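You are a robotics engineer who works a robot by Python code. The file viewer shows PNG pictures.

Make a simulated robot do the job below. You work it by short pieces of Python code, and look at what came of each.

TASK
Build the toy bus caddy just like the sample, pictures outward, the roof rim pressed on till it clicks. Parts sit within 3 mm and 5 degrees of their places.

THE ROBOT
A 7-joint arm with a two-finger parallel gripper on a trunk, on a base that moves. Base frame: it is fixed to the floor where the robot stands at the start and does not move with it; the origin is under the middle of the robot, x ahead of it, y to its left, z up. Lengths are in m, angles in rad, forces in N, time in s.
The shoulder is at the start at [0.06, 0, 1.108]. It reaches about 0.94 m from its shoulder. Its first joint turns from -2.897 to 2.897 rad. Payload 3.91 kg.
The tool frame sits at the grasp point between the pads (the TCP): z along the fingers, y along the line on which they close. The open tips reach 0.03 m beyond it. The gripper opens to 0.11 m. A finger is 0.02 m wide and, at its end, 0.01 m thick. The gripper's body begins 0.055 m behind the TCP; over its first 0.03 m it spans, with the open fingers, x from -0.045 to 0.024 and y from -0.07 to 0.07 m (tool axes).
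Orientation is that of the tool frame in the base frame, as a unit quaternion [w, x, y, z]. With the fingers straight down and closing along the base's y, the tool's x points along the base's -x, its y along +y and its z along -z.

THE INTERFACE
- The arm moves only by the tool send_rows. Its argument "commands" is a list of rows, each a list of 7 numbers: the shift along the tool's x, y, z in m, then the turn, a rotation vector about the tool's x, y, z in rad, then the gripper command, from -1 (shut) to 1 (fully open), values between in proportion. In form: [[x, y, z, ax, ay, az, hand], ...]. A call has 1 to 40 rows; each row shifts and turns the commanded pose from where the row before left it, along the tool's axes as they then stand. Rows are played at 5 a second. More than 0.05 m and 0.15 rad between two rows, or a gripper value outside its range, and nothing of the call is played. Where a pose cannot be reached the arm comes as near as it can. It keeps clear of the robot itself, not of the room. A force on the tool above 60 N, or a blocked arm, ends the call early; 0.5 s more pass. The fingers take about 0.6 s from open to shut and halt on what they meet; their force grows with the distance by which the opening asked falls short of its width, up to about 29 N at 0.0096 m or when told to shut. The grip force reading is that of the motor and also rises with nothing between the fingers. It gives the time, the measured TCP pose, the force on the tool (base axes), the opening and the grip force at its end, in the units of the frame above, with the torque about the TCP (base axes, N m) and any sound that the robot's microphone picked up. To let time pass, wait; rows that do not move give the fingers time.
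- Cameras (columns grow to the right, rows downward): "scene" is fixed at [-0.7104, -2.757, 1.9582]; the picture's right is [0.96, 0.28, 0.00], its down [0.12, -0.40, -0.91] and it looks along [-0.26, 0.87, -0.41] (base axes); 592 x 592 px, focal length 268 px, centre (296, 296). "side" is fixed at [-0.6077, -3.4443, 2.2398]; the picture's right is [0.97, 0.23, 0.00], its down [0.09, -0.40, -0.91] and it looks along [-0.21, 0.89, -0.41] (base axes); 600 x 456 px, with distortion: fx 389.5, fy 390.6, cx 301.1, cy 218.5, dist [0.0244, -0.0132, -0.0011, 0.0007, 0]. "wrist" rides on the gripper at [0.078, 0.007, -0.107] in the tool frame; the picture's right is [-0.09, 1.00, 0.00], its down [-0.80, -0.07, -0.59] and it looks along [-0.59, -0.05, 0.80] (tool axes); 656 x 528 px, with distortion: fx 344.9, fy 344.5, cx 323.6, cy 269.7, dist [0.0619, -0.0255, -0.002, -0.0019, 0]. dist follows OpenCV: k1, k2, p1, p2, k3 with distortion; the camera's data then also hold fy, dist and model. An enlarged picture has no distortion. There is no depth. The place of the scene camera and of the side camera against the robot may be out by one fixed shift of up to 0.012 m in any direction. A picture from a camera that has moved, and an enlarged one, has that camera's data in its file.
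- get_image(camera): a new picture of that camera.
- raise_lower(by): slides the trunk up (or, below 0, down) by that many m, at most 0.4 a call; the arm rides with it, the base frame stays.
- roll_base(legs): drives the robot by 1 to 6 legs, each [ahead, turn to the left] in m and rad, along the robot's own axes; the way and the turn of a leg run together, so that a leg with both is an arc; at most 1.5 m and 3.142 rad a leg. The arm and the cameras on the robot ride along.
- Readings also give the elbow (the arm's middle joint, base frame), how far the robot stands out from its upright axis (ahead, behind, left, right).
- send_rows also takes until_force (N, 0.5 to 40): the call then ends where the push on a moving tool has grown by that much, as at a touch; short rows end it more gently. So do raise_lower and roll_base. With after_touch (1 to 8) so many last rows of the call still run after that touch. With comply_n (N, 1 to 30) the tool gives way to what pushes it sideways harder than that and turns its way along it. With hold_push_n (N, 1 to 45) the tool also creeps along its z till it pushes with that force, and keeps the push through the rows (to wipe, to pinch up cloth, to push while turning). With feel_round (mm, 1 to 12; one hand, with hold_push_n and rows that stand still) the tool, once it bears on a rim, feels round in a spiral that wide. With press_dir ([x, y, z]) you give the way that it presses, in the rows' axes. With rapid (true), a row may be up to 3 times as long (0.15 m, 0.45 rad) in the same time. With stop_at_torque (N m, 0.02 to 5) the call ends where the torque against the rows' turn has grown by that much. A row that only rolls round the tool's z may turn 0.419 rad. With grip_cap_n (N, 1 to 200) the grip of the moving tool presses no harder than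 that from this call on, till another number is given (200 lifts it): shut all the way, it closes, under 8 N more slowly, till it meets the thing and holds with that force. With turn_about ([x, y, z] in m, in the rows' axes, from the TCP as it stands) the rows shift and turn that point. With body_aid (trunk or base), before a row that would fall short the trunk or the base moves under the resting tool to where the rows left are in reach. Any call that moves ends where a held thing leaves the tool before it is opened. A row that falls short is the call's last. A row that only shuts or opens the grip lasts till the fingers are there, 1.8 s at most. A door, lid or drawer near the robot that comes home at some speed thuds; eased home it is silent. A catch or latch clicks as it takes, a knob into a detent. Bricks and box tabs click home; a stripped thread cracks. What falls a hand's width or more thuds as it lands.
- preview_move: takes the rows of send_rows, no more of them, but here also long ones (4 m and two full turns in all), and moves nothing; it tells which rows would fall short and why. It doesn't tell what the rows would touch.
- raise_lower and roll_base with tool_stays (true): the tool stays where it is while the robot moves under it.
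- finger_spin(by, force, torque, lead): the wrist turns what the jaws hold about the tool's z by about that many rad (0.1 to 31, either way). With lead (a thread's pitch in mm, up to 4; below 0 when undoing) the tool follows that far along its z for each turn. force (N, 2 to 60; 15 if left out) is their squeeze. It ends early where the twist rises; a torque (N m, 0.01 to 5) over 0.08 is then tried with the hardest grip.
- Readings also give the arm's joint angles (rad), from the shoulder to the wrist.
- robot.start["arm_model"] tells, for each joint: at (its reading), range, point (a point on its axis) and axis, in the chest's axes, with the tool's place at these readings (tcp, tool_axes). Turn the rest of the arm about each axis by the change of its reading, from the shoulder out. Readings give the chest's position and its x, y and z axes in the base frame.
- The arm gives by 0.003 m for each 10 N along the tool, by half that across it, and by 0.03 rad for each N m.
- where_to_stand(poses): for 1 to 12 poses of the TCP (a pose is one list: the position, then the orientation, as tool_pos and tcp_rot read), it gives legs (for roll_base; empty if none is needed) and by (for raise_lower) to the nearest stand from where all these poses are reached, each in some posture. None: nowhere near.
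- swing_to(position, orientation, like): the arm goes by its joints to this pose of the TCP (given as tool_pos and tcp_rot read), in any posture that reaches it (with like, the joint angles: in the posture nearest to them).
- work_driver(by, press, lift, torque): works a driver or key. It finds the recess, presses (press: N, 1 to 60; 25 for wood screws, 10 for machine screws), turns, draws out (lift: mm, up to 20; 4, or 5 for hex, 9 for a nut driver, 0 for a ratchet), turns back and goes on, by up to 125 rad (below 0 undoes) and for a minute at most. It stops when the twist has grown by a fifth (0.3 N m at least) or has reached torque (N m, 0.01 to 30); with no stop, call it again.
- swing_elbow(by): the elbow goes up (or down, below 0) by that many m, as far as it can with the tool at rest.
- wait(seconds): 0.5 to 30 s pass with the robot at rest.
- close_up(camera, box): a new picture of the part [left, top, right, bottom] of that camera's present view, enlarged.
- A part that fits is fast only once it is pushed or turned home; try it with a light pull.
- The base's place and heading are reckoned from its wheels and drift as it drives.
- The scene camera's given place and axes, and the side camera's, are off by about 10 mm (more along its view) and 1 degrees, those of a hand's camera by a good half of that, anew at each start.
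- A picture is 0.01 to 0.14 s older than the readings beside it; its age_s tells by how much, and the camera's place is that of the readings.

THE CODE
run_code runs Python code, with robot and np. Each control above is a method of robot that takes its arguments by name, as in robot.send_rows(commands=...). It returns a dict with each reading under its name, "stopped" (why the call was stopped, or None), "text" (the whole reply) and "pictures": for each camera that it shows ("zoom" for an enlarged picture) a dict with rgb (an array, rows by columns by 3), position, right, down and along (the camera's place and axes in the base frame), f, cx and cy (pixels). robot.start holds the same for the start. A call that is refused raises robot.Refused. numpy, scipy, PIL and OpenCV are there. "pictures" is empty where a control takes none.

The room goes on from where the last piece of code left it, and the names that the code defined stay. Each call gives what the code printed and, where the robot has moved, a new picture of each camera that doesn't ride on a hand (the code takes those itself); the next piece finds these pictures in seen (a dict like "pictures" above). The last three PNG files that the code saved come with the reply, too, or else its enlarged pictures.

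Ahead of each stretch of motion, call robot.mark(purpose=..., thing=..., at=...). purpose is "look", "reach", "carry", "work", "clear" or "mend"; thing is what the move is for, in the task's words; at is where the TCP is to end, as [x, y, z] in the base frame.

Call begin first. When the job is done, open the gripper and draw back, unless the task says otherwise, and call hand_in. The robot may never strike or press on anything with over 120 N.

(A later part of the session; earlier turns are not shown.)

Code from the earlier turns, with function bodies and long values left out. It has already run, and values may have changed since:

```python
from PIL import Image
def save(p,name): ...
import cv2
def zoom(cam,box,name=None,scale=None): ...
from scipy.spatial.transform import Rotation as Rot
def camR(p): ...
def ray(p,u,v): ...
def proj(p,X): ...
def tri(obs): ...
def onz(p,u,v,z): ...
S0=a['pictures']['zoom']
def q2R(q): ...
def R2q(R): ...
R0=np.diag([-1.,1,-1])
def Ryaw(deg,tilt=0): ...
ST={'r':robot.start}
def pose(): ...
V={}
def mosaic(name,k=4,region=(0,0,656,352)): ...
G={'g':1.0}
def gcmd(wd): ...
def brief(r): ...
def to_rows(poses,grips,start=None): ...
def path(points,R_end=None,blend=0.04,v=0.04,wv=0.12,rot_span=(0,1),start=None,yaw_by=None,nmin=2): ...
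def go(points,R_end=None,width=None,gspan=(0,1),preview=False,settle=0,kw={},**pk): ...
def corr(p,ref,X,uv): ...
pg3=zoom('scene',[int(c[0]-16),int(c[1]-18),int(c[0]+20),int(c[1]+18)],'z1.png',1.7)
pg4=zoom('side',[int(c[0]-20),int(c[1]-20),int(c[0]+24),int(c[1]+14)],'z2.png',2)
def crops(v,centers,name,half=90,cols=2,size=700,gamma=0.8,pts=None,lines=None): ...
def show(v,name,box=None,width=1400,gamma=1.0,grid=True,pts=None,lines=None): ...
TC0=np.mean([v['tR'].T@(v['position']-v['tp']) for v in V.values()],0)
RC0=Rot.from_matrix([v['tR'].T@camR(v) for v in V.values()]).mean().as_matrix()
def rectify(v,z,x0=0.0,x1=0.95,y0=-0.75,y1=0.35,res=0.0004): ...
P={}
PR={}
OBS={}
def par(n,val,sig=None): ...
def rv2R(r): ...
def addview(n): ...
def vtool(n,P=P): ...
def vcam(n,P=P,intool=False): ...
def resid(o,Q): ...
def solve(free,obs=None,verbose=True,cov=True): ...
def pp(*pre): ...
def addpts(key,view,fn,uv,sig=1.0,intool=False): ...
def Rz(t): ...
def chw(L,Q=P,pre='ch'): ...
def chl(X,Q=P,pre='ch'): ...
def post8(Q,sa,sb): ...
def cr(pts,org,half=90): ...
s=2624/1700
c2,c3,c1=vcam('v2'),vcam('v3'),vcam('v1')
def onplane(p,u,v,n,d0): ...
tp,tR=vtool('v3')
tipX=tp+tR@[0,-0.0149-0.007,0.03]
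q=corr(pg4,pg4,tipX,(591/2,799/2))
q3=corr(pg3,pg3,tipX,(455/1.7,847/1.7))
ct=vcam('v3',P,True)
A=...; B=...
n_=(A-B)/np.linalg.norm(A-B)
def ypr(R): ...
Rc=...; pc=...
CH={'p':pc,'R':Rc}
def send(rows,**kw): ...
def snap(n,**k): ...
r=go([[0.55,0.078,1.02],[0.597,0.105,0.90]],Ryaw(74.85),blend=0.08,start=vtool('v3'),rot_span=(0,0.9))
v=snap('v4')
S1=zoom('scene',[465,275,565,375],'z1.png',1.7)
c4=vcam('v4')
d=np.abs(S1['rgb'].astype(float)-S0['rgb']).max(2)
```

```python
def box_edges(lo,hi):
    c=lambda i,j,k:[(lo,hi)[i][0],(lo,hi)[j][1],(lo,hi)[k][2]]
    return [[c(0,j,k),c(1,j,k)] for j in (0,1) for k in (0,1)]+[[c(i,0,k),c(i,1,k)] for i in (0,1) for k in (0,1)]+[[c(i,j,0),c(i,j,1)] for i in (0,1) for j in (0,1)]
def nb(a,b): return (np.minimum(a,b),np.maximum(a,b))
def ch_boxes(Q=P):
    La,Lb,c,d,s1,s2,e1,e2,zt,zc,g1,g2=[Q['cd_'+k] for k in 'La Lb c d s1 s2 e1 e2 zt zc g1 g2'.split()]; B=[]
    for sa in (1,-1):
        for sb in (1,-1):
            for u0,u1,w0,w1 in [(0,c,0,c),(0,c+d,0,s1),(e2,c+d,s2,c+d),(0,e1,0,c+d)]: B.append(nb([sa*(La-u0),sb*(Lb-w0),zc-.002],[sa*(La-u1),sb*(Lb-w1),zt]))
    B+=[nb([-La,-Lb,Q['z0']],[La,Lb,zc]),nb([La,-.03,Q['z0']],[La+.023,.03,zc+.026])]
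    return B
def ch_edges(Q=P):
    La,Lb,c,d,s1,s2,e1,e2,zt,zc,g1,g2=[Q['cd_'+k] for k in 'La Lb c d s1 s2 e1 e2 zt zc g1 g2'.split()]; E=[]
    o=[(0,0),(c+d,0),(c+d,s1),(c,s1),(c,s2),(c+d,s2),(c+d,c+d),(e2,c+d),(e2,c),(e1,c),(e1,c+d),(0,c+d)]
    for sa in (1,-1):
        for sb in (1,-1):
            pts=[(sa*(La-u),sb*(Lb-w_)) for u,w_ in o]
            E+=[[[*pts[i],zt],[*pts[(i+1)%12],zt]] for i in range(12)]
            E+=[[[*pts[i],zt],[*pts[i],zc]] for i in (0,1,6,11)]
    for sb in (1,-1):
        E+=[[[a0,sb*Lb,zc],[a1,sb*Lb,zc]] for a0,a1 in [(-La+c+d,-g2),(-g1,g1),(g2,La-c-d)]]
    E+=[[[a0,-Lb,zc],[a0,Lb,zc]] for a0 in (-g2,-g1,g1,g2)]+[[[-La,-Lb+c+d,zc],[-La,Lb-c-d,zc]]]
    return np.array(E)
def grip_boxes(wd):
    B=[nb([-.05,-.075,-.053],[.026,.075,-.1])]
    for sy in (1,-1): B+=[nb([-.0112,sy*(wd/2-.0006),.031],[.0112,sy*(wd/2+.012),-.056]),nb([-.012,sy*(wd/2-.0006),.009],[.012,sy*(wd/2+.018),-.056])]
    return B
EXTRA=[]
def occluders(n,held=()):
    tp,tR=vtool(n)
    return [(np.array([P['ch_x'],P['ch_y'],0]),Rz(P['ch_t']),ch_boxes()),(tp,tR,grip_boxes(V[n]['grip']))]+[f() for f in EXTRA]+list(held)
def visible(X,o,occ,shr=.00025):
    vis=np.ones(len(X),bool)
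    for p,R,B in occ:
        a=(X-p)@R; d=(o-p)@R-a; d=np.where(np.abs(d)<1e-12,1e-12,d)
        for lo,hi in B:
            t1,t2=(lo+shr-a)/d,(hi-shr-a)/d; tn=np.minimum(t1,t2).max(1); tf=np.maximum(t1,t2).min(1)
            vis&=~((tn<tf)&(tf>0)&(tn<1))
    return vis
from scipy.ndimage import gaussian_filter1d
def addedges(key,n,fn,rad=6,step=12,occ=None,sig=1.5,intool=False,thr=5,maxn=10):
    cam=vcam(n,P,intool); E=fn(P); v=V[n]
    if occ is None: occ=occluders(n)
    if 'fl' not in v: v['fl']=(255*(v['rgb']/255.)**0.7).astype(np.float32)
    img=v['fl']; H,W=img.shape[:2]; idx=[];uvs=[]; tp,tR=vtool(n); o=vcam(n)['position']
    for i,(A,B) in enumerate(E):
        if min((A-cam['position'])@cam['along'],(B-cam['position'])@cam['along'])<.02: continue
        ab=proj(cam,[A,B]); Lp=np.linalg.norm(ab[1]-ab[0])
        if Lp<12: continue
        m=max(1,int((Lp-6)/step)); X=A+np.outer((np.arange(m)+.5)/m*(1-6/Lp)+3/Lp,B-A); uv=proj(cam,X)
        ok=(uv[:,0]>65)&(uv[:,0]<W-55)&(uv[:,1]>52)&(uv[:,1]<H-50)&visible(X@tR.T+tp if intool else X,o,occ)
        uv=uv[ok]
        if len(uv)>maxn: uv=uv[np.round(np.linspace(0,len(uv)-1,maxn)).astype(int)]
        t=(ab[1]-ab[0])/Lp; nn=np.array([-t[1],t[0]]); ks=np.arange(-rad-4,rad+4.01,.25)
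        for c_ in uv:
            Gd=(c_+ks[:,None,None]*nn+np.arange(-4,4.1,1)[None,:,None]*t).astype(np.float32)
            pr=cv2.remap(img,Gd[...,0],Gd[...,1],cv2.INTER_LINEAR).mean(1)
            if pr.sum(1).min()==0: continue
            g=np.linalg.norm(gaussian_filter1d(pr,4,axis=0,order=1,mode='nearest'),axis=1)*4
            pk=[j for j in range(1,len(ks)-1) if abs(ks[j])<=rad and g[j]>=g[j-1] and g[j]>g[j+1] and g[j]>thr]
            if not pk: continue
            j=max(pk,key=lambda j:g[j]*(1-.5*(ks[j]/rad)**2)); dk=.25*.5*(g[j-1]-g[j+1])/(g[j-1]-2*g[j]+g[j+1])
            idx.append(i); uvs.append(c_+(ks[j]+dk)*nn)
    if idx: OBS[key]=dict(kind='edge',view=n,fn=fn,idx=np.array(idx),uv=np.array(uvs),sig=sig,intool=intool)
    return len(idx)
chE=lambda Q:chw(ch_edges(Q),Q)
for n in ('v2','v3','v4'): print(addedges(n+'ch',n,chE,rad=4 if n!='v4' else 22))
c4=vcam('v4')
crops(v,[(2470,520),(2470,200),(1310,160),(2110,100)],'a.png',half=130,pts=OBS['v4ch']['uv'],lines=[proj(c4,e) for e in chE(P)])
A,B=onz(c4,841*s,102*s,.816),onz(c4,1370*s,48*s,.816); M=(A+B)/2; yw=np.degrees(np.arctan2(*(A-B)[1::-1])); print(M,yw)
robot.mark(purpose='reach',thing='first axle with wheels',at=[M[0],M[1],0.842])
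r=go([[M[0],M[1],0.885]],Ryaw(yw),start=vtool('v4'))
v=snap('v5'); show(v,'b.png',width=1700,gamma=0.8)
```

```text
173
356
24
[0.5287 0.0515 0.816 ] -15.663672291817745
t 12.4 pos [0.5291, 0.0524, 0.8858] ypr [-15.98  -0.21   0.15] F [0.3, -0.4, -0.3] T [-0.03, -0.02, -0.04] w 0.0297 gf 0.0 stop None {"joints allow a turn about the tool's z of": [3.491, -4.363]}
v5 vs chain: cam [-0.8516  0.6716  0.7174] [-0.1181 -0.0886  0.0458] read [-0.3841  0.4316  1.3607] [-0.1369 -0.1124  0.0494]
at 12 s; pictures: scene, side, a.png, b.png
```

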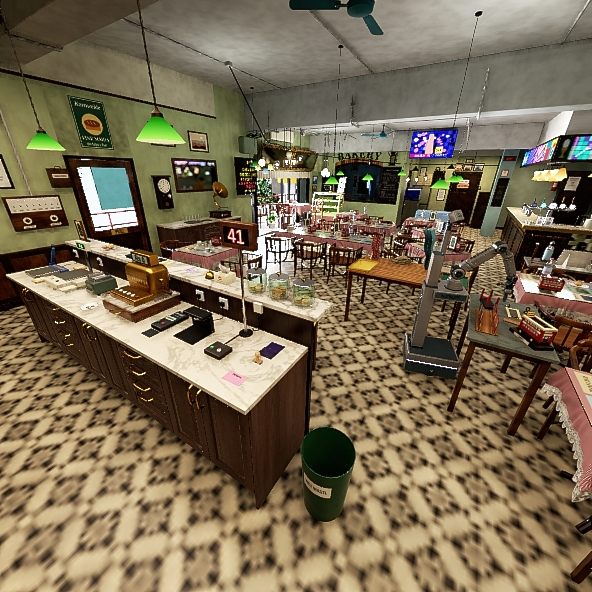

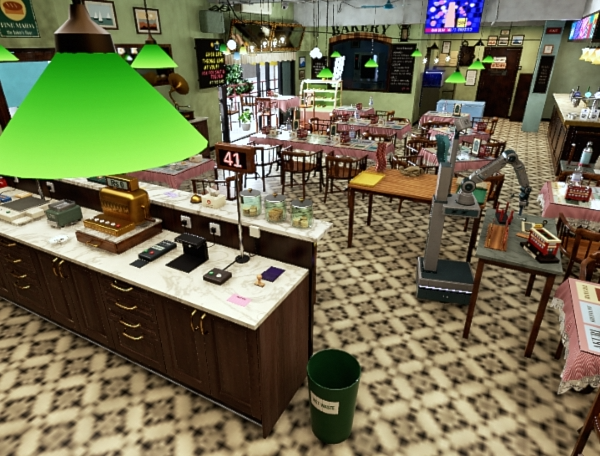

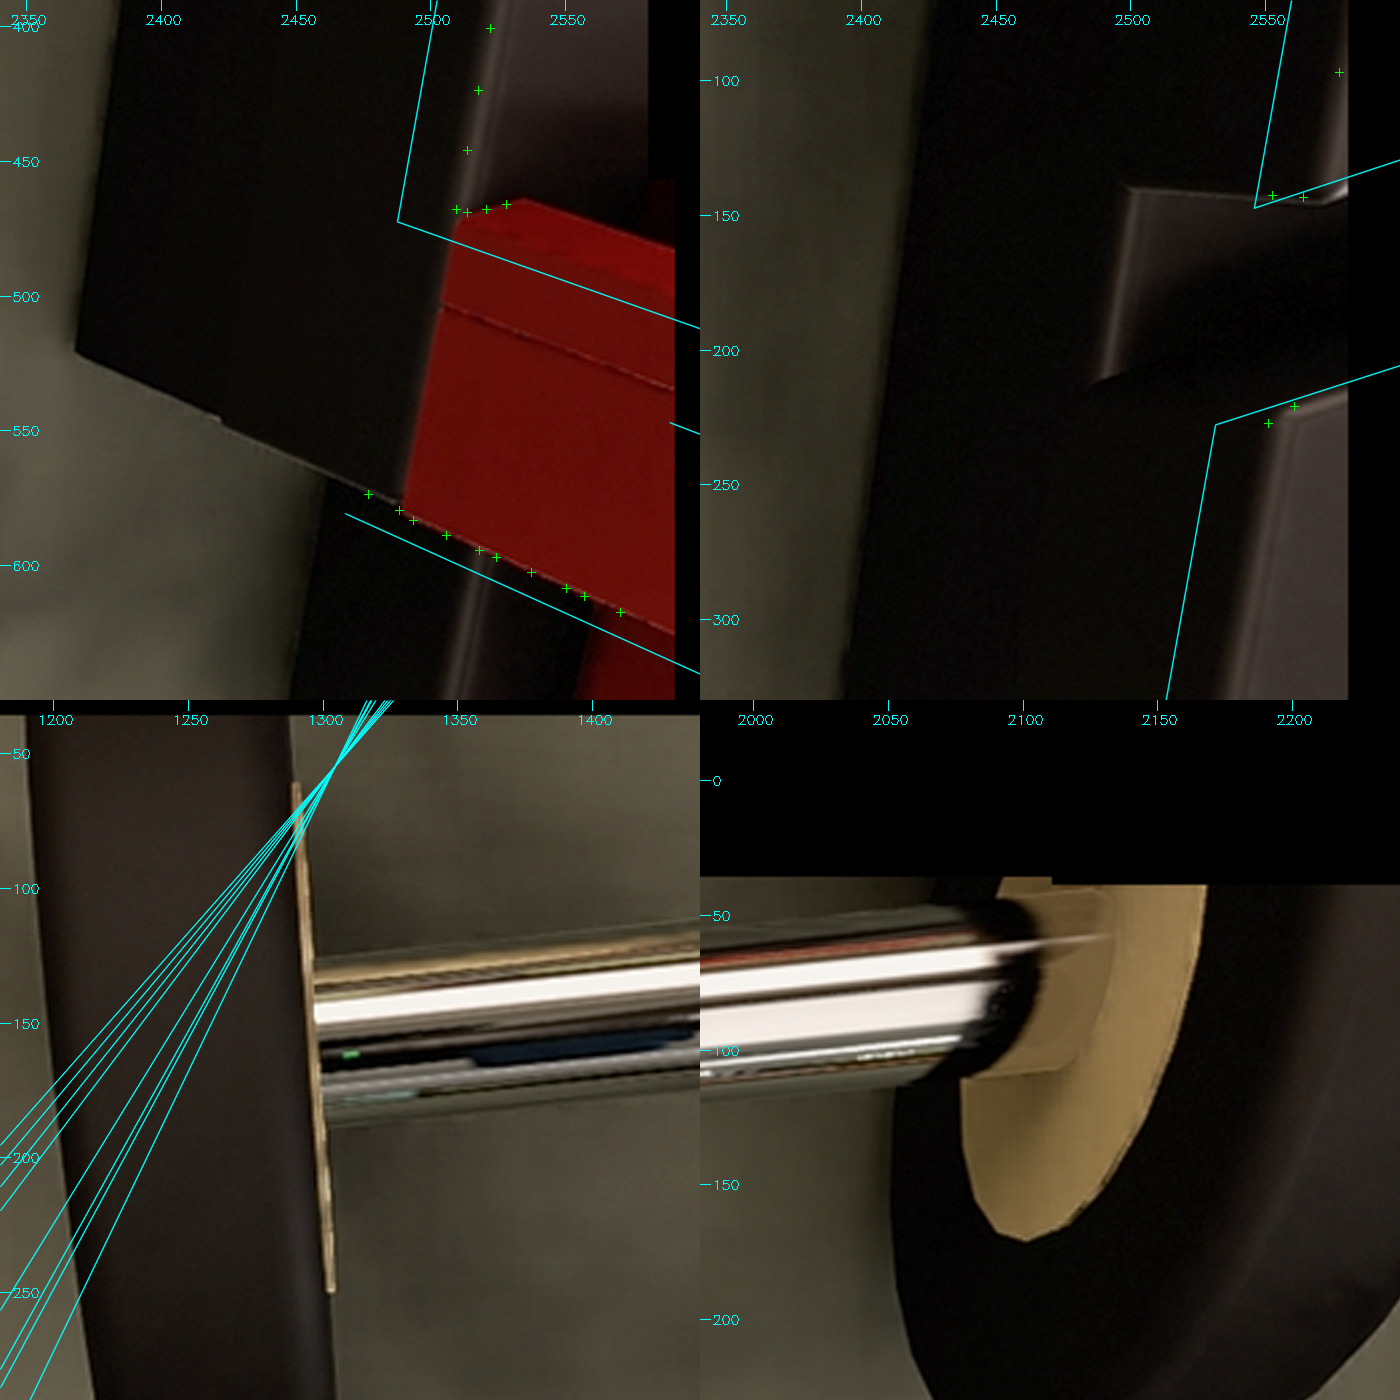

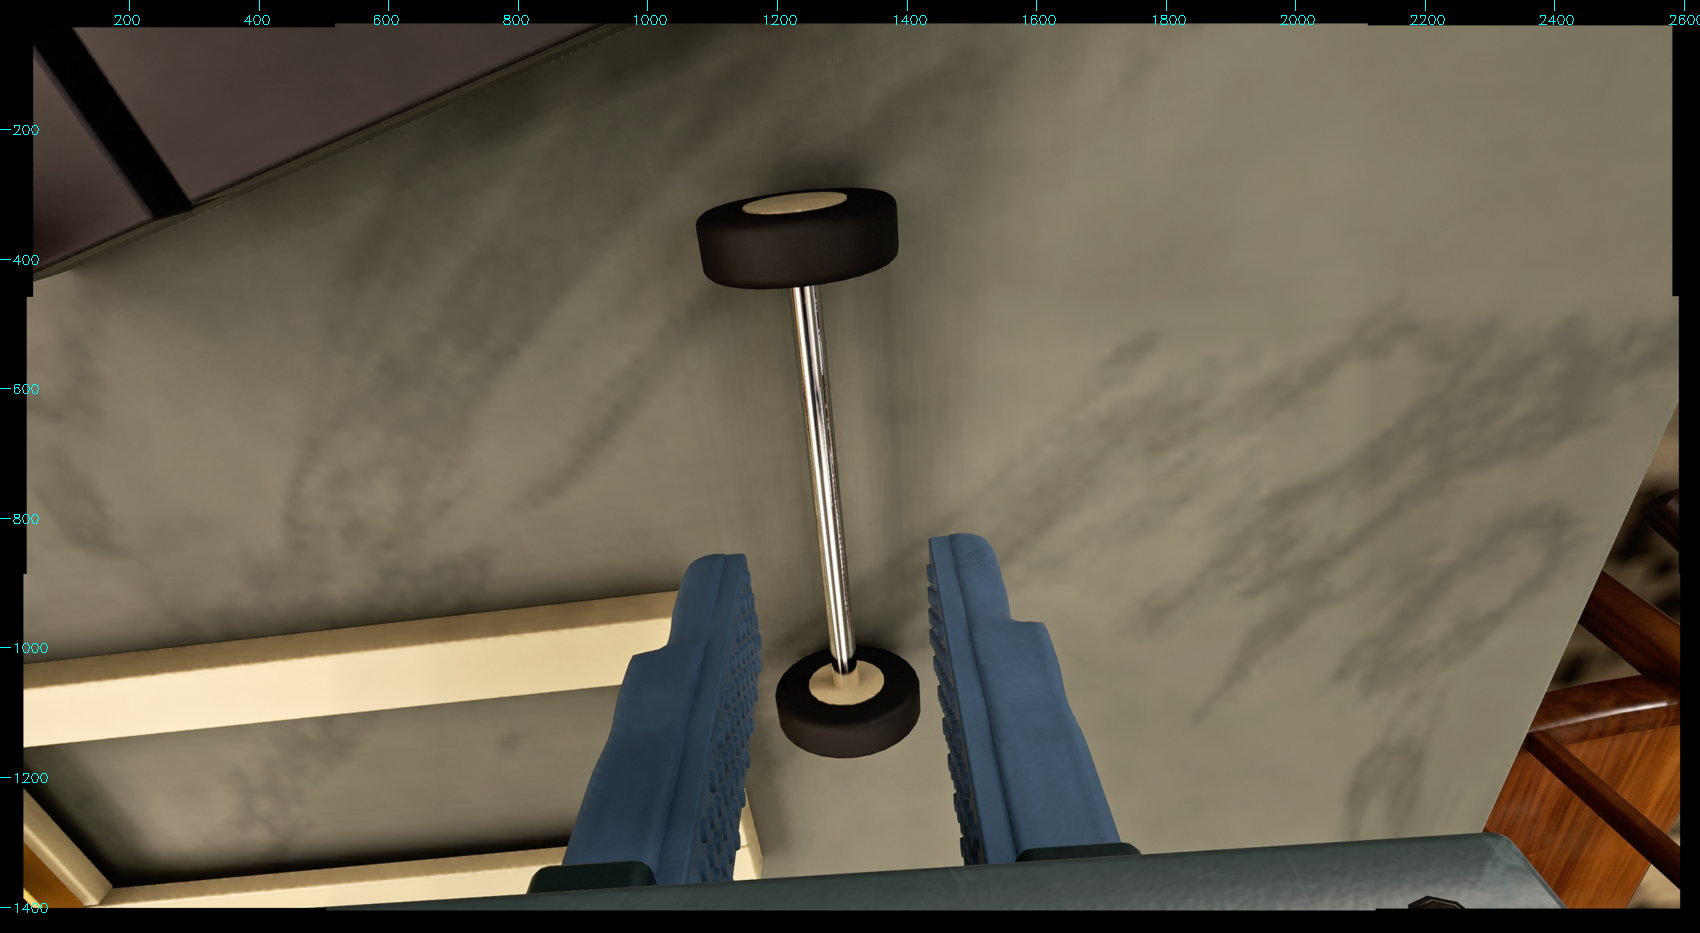

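```python
del OBS['v4ch']; par('cd_zg',.815)
addpts('v4p','v4',lambda Q:chw([[Q['cd_La'],-Q['cd_Lb'],Q['z0']],[Q['cd_La'],-Q['cd_Lb'],Q['cd_zc']],[Q['cd_La']-Q['cd_c']-Q['cd_d'],-Q['cd_Lb'],Q['cd_zc']],[Q['cd_g2'],-Q['cd_Lb'],Q['cd_zc']],[Q['cd_g1'],-Q['cd_Lb'],Q['cd_zc']],[Q['cd_g1'],-Q['cd_Lb'],Q['cd_zg']]],Q),cr([(73,352),(403,513),(456,219)],(2340,390),130)+cr([(1280,412),(1323,204),(1125,187)],(2340,70),130),1.5)
for n,val in dict(hi=.046,ho=.056,rh=.0085,z=.816).items(): par('ad_'+n,val)
par('a1_x',M[0]);par('a1_y',M[1]);par('a1_t',np.radians(yw))
addpts('v4a1','v4',lambda Q:chw([[Q['ad_hi'],0,Q['ad_z']],[-Q['ad_hi'],0,Q['ad_z']]],Q,'a1'),[(1297.5,160),(2122,73)],2)
addpts('v5a1','v5',lambda Q:chw([[Q['ad_hi'],0,Q['ad_z']],[-Q['ad_ho'],0,Q['ad_z']]],Q,'a1'),np.array([(846.5,681.5),(795,202.5)])*s,2)
par('a2_x',.70);par('a2_y',-.02);par('a2_t',np.radians(60),.05)
f2=lambda Q:chw([[Q['ad_hi'],0,Q['ad_z']]],Q,'a2')
addpts('v2a2','v2',f2,[(2395,1255)],1.5); addpts('v4a2','v4',f2,[(94*s,301*s)],2)
ALL=['he_','cd_','ch_','z0','fi_','ad_','a1_','a2_']+[n+'_' for n in ('v2','v3','v4','v5')]
solve(ALL); print(addedges('v5ch','v5',chE,rad=10)); solve(ALL); pp('he','v2','v3','v4','v5','cd','ch','z0','fi','ad','a1','a2')
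def circ(a_,r_,z,n=24): 
    t=np.linspace(0,2*np.pi,n+1); return np.c_[np.full(n+1,a_),r_*np.cos(t),z+r_*np.sin(t)]
c5=vcam('v5')
crops(V['v5'],[(1230,360),(1310,1070),(250,300),(700,140)],'a.png',half=170,pts=OBS['v5ch']['uv'],lines=[proj(c5,chw(circ(a_,r_,P['ad_z']),P,'a1')) for a_ in (P['ad_hi'],-P['ad_ho']) for r_ in (.0085,.017)])
```

```text
rms px {'v3posts': 0.4, 'v2posts': 0.44, 'v2base': 0.98, 'v3top': 1.1, 'fing': 0.55, 'v2ch': 0.47, 'v3ch': 0.71, 'v4p': 1.59, 'v4a1': 0.57, 'v5a1': 3.58, 'v2a2': 0.15, 'v4a2': 0.08}
30
rms px {'v3posts': 0.39, 'v2posts': 0.46, 'v2base': 0.97, 'v3top': 1.09, 'fing': 0.73, 'v2ch': 0.47, 'v3ch': 0.72, 'v4p': 1.69, 'v4a1': 0.79, 'v5a1': 2.56, 'v2a2': 0.21, 'v4a2': 0.12, 'v5ch': 3.88}
he_x=0.89(0.29)  he_y=0.96(0.22)  he_z=0.53(0.66)  he_rx=2.86(1.07)  he_ry=-5.26(1.09)  he_rz=5.50(1.19)  he_f=0.28(0.86)
v2_x=-0.03(0.34)  v2_y=0.39(0.35)  v2_z=0.02(0.29)  v2_rx=-0.30(1.08)  v2_ry=-0.14(1.05)  v2_rz=-2.01(0.92)
v3_x=-0.26(0.24)  v3_y=-0.52(0.24)  v3_z=-0.01(0.25)  v3_rx=-0.20(1.06)  v3_ry=0.17(1.05)  v3_rz=-1.71(0.88)
v4_x=0.24(0.33)  v4_y=-0.34(0.32)  v4_z=-0.33(0.31)  v4_rx=-0.16(1.42)  v4_ry=-0.82(1.37)  v4_rz=-0.64(1.26)
v5_x=0.05(0.26)  v5_y=0.47(0.31)  v5_z=0.31(0.33)  v5_rx=0.52(1.45)  v5_ry=0.11(1.43)  v5_rz=5.28(1.02)
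cd_La=104.76(0.13)  cd_Lb=43.84(0.06)  cd_c=9.86(0.05)  cd_d=3.94(0.05)  cd_s1=2.90(0.05)  cd_s2=7.97(0.05)  cd_e1=2.82(0.05)  cd_e2=7.96(0.05)  cd_zt=931.61(0.71)  cd_zc=826.33(0.76)  cd_g1=56.14(0.09)  cd_g2=63.61(0.10)  cd_pa=15.99(0.29)  cd_pz=835.25(1.41)  cd_zg=814.92(0.81)
ch_x=396.71(0.30)  ch_y=31.19(0.25)  ch_t=1524.51(1.22)
z0=801.11(0.82)
fi_d=0.89(0.14)  fi_w=9.78(0.09)  fi_z=30.00(0.50)
ad_hi=45.88(0.25)  ad_ho=56.61(0.31)  ad_rh=13686.22(0.00)  ad_z=817.70(0.94)
a1_x=528.88(0.36)  a1_y=50.69(0.28)  a1_t=-269.69(3.10)
a2_x=701.50(2.15)  a2_y=-22.55(1.24)  a2_t=1047.20(50.00)
at 12 s; pictures: a.png
```

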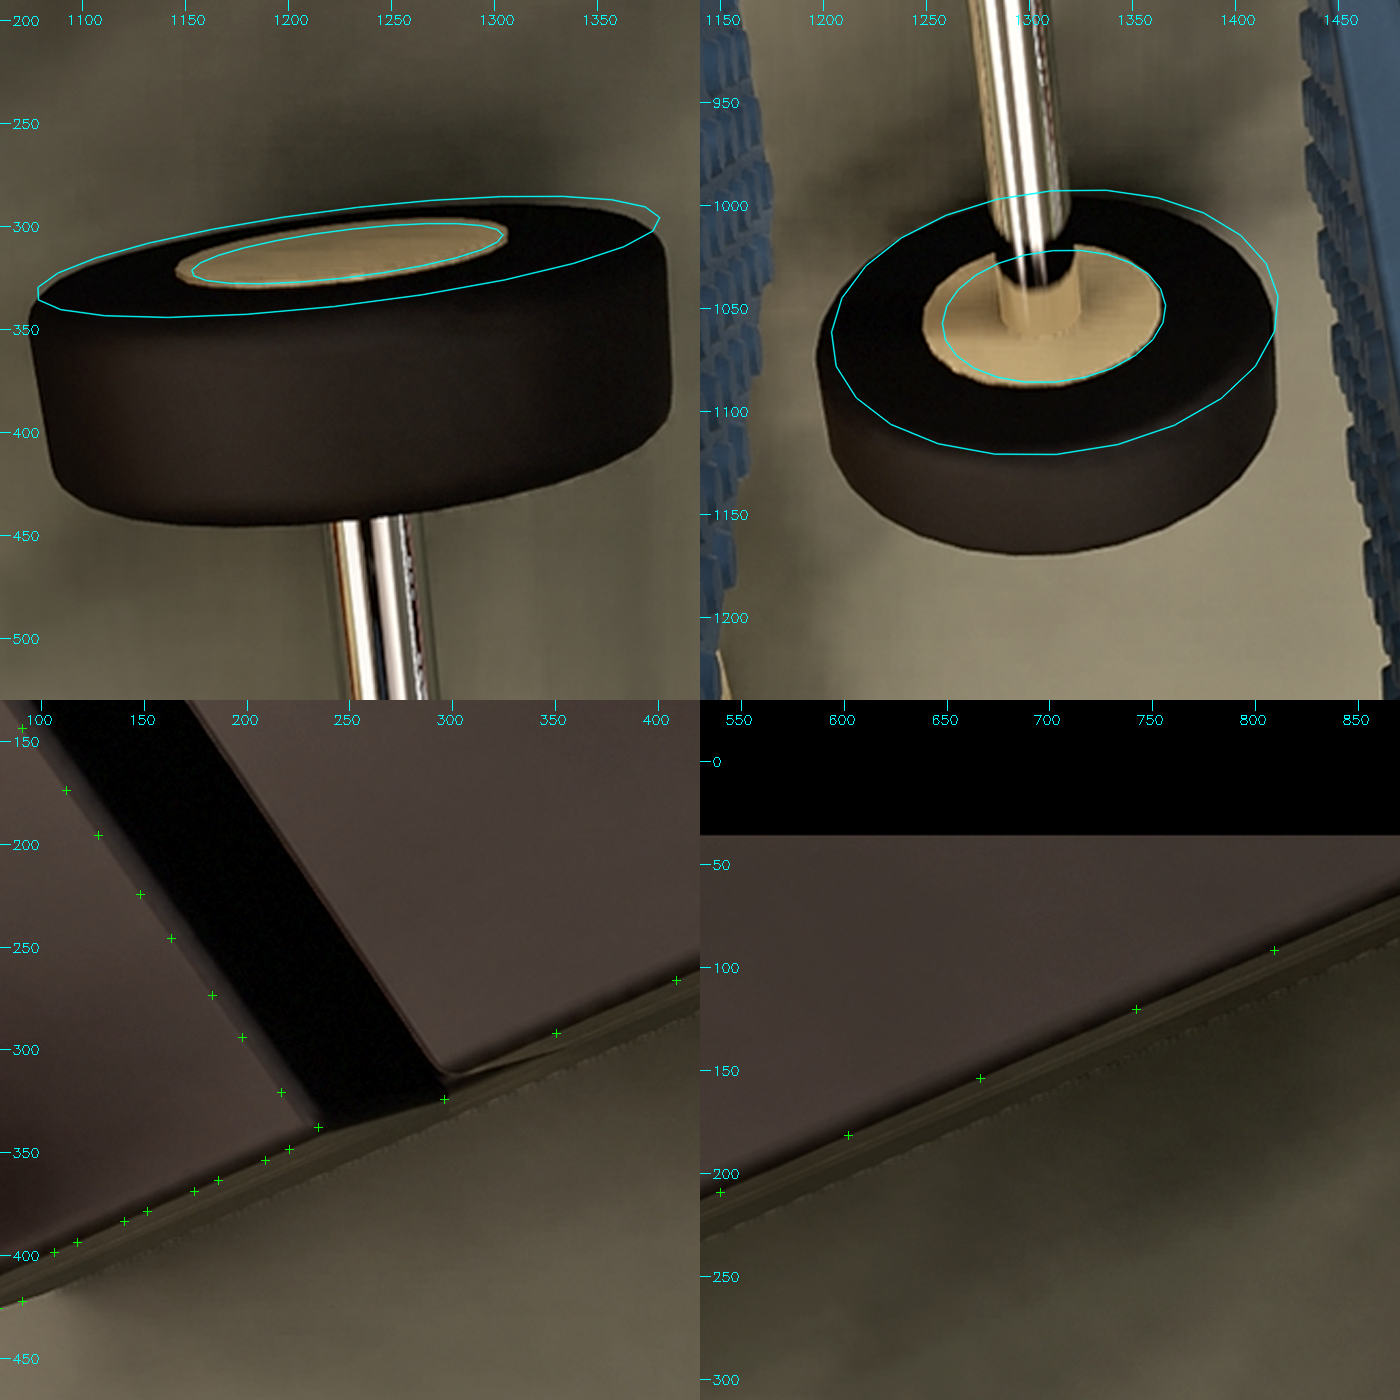

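```python
def par(n,val,sig=0.1):
    P[n]=float(val); PR[n]=(float(val),sig)
par('ad_rh',.009)
for n in P:
    if n not in PR: PR[n]=(P[n],0.1)
del OBS['v5ch']
addpts('v5p','v5',lambda Q:chw([[-Q['cd_g2'],-Q['cd_Lb'],Q['cd_zc']],[-Q['cd_g1'],-Q['cd_Lb'],Q['cd_zc']]],Q),[(237,341),(300,315)],4)
solve(ALL); pp('he','v2','v3','v4','v5','cd','ch','z0','ad','a1')
tgt=[P['a1_x'],P['a1_y'],P['ad_z']+0.0255]
robot.mark(purpose='reach',thing='first axle with wheels',at=tgt)
r=go([tgt],Ryaw(np.degrees(P['a1_t'])),start=vtool('v5'),v=0.018,width=0.02)
r=send([[0,0,0,0,0,0,-1]])
v=snap('v6',region=(164,0,492,352)); show(v,'a.png',width=1700,gamma=0.8)
```

```text
rms px {'v3posts': 0.4, 'v2posts': 0.45, 'v2base': 0.97, 'v3top': 1.08, 'fing': 0.59, 'v2ch': 0.48, 'v3ch': 0.71, 'v4p': 1.56, 'v4a1': 0.74, 'v5a1': 4.26, 'v2a2': 0.49, 'v4a2': 0.24, 'v5p': 4.39}
he_x=0.77(0.29)  he_y=1.03(0.22)  he_z=0.83(0.66)  he_rx=3.16(1.08)  he_ry=-5.70(1.10)  he_rz=5.87(1.21)  he_f=-0.46(0.87)
v2_x=0.06(0.34)  v2_y=0.32(0.35)  v2_z=-0.00(0.29)  v2_rx=-0.12(1.09)  v2_ry=-0.09(1.06)  v2_rz=-0.14(0.99)
v3_x=-0.54(0.26)  v3_y=-0.31(0.25)  v3_z=-0.04(0.26)  v3_rx=0.05(1.07)  v3_ry=0.35(1.06)  v3_rz=0.84(1.02)
v4_x=0.15(0.34)  v4_y=-0.27(0.32)  v4_z=-0.29(0.32)  v4_rx=0.11(1.42)  v4_ry=-0.52(1.38)  v4_rz=-0.60(1.28)
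v5_x=0.33(0.29)  v5_y=0.26(0.32)  v5_z=0.33(0.35)  v5_rx=-0.10(1.47)  v5_ry=0.11(1.46)  v5_rz=0.68(1.42)
cd_La=104.87(0.14)  cd_Lb=43.88(0.06)  cd_c=9.87(0.05)  cd_d=3.95(0.05)  cd_s1=2.90(0.05)  cd_s2=7.98(0.05)  cd_e1=2.82(0.05)  cd_e2=7.97(0.05)  cd_zt=931.21(0.71)  cd_zc=825.86(0.77)  cd_g1=56.19(0.10)  cd_g2=63.68(0.10)  cd_pa=16.01(0.29)  cd_pz=834.76(1.42)  cd_zg=814.49(0.82)
ch_x=396.53(0.31)  ch_y=31.41(0.26)  ch_t=1526.73(1.31)
z0=800.54(0.84)
ad_hi=45.69(0.26)  ad_ho=56.32(0.35)  ad_rh=9.00(100.00)  ad_z=818.34(0.95)
a1_x=528.98(0.36)  a1_y=50.83(0.28)  a1_t=-269.59(3.25)
t 13.7 pos [0.5304, 0.0508, 0.8427] ypr [-15.06   0.34  -0.05] F [-0.1, -0.3, -1.4] T [0.01, -0.02, 0.0] w 0.0194 gf 0.1 stop None {"joints allow a turn about the tool's z of": [3.491, -4.363]}
t 14.3 pos [0.5305, 0.0509, 0.8426] ypr [-15.17   0.34  -0.05] F [-0.3, 0.1, -0.4] T [-0.01, 0.03, -0.03] w 0.0048 gf 28.9 stop None {'mean force': [-0.22, -0.06, -0.11], "joints allow a turn about the tool's z of": [3.491, -4.363]}
v6 vs chain: cam [2.0687 1.053  0.318 ] [0.3194 0.221  0.0074] read [1.2985 0.883  0.13  ] [ 0.1836  0.2445 -0.006 ]
at 14 s; pictures: scene, side, a.png
```

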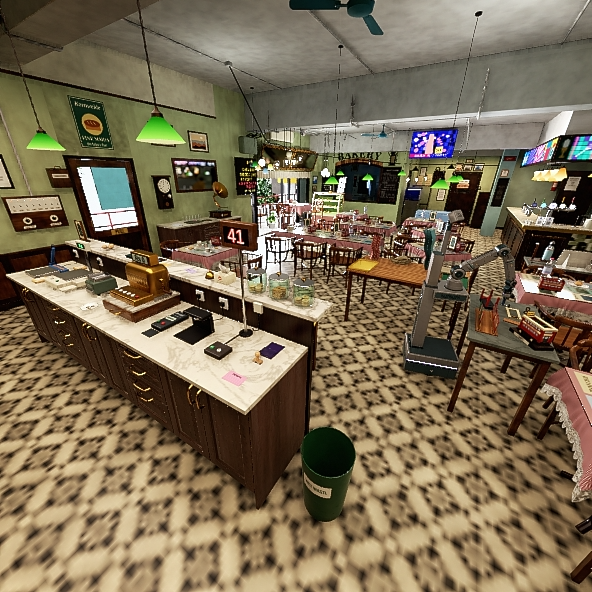

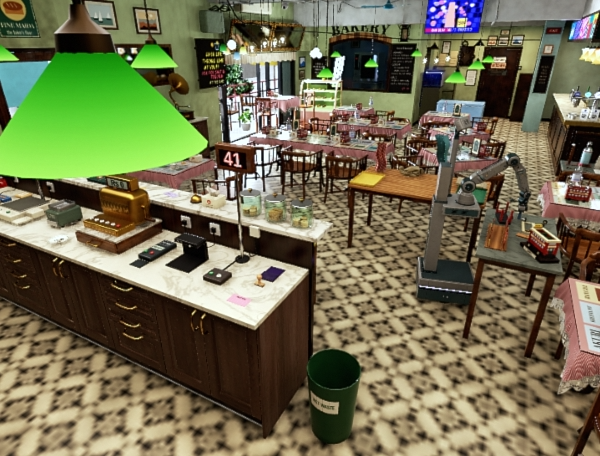

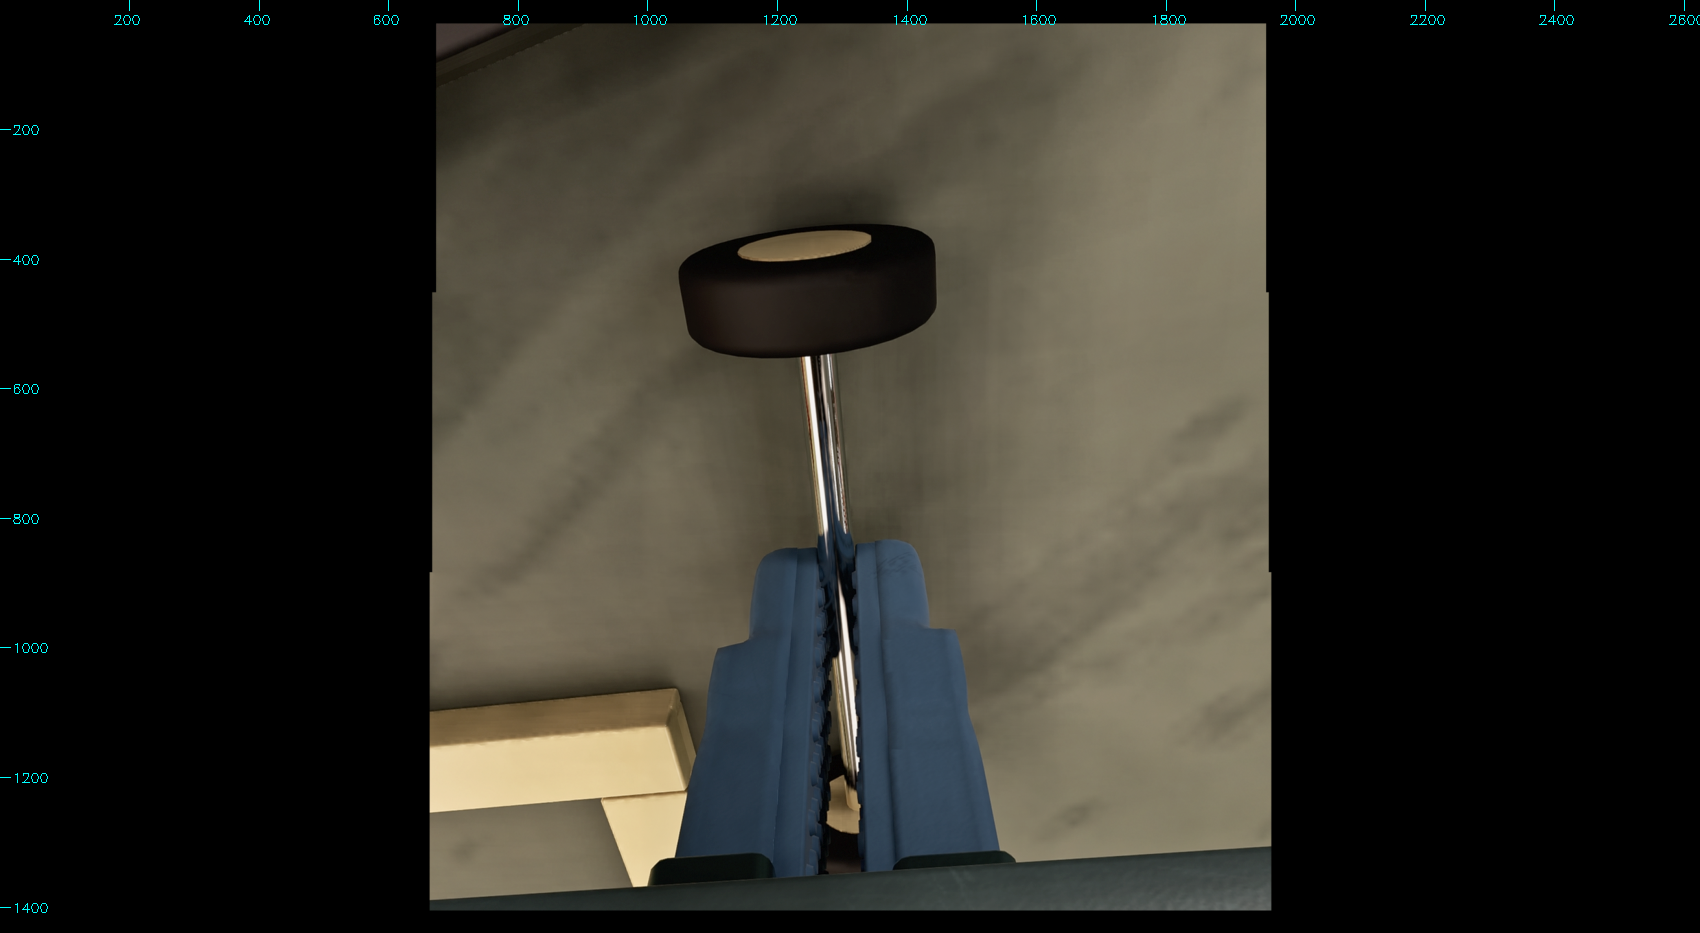

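```python
def est():
    fp=robot.get_image(camera='wrist')['pictures']['wrist']; Rt=Rot.from_matrix(camR(fp)@RC0.T).as_matrix(); pt=fp['position']-Rt@TC0; p,R=pose()
    return (pt+p)/2,Rot.from_matrix([Rt,R]).mean().as_matrix()
LOG=[]
def send(rows,**kw):
    r=robot.send_rows(commands=rows,**kw); ST['r']=r; G['g']=rows[-1][6]; brief(r)
    for row in rows: CH['p']=CH['p']+CH['R']@row[:3]; CH['R']=CH['R']@rv2R(row[3:6])
    LOG.append(dict(rows=rows,kw=kw,r={k:x for k,x in r.items() if k!='pictures'},chp=CH['p'].copy(),chR=CH['R'].copy()))
    return r
cy=np.degrees(P['ch_t'])
tg=chw([0.06,0,0.888])
robot.mark(purpose='carry',thing='first axle with wheels',at=list(chw([0.06,0,0.857])))
r=go([[0.528,0.052,0.897],tg],Ryaw(cy-90),start=vtool('v6'),v=0.028,blend=0.04,rot_span=(0.15,0.8))
v=snap('v7'); c=vcam('v7'); show(v,'a.png',width=1700,gamma=0.7,lines=[proj(c,e) for e in chE(P) if ((e-c['position'])@c['along']).min()>.02])
zoom('scene',[470,280,520,330],'z1.png',1.7); zoom('side',[480,185,540,231],'z2.png',2)
```

```text
t 16.5 pos [0.3961, 0.0907, 0.8869] ypr [-2.75 -0.34  0.01] F [0.8, -0.4, -0.4] T [-0.02, 0.0, 0.0] w 0.0048 gf 29.5 stop None {"joints allow a turn about the tool's z of": [3.84, -4.538]}
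v7 vs chain: cam [-0.4169 -0.442   1.077 ] [ 0.1522 -0.1176  0.01  ] read [-1.3943 -0.3073 -0.3162] [ 0.0266 -0.1165  0.0596]
at 17 s; pictures: scene, side, a.png, z1.png, z2.png
```

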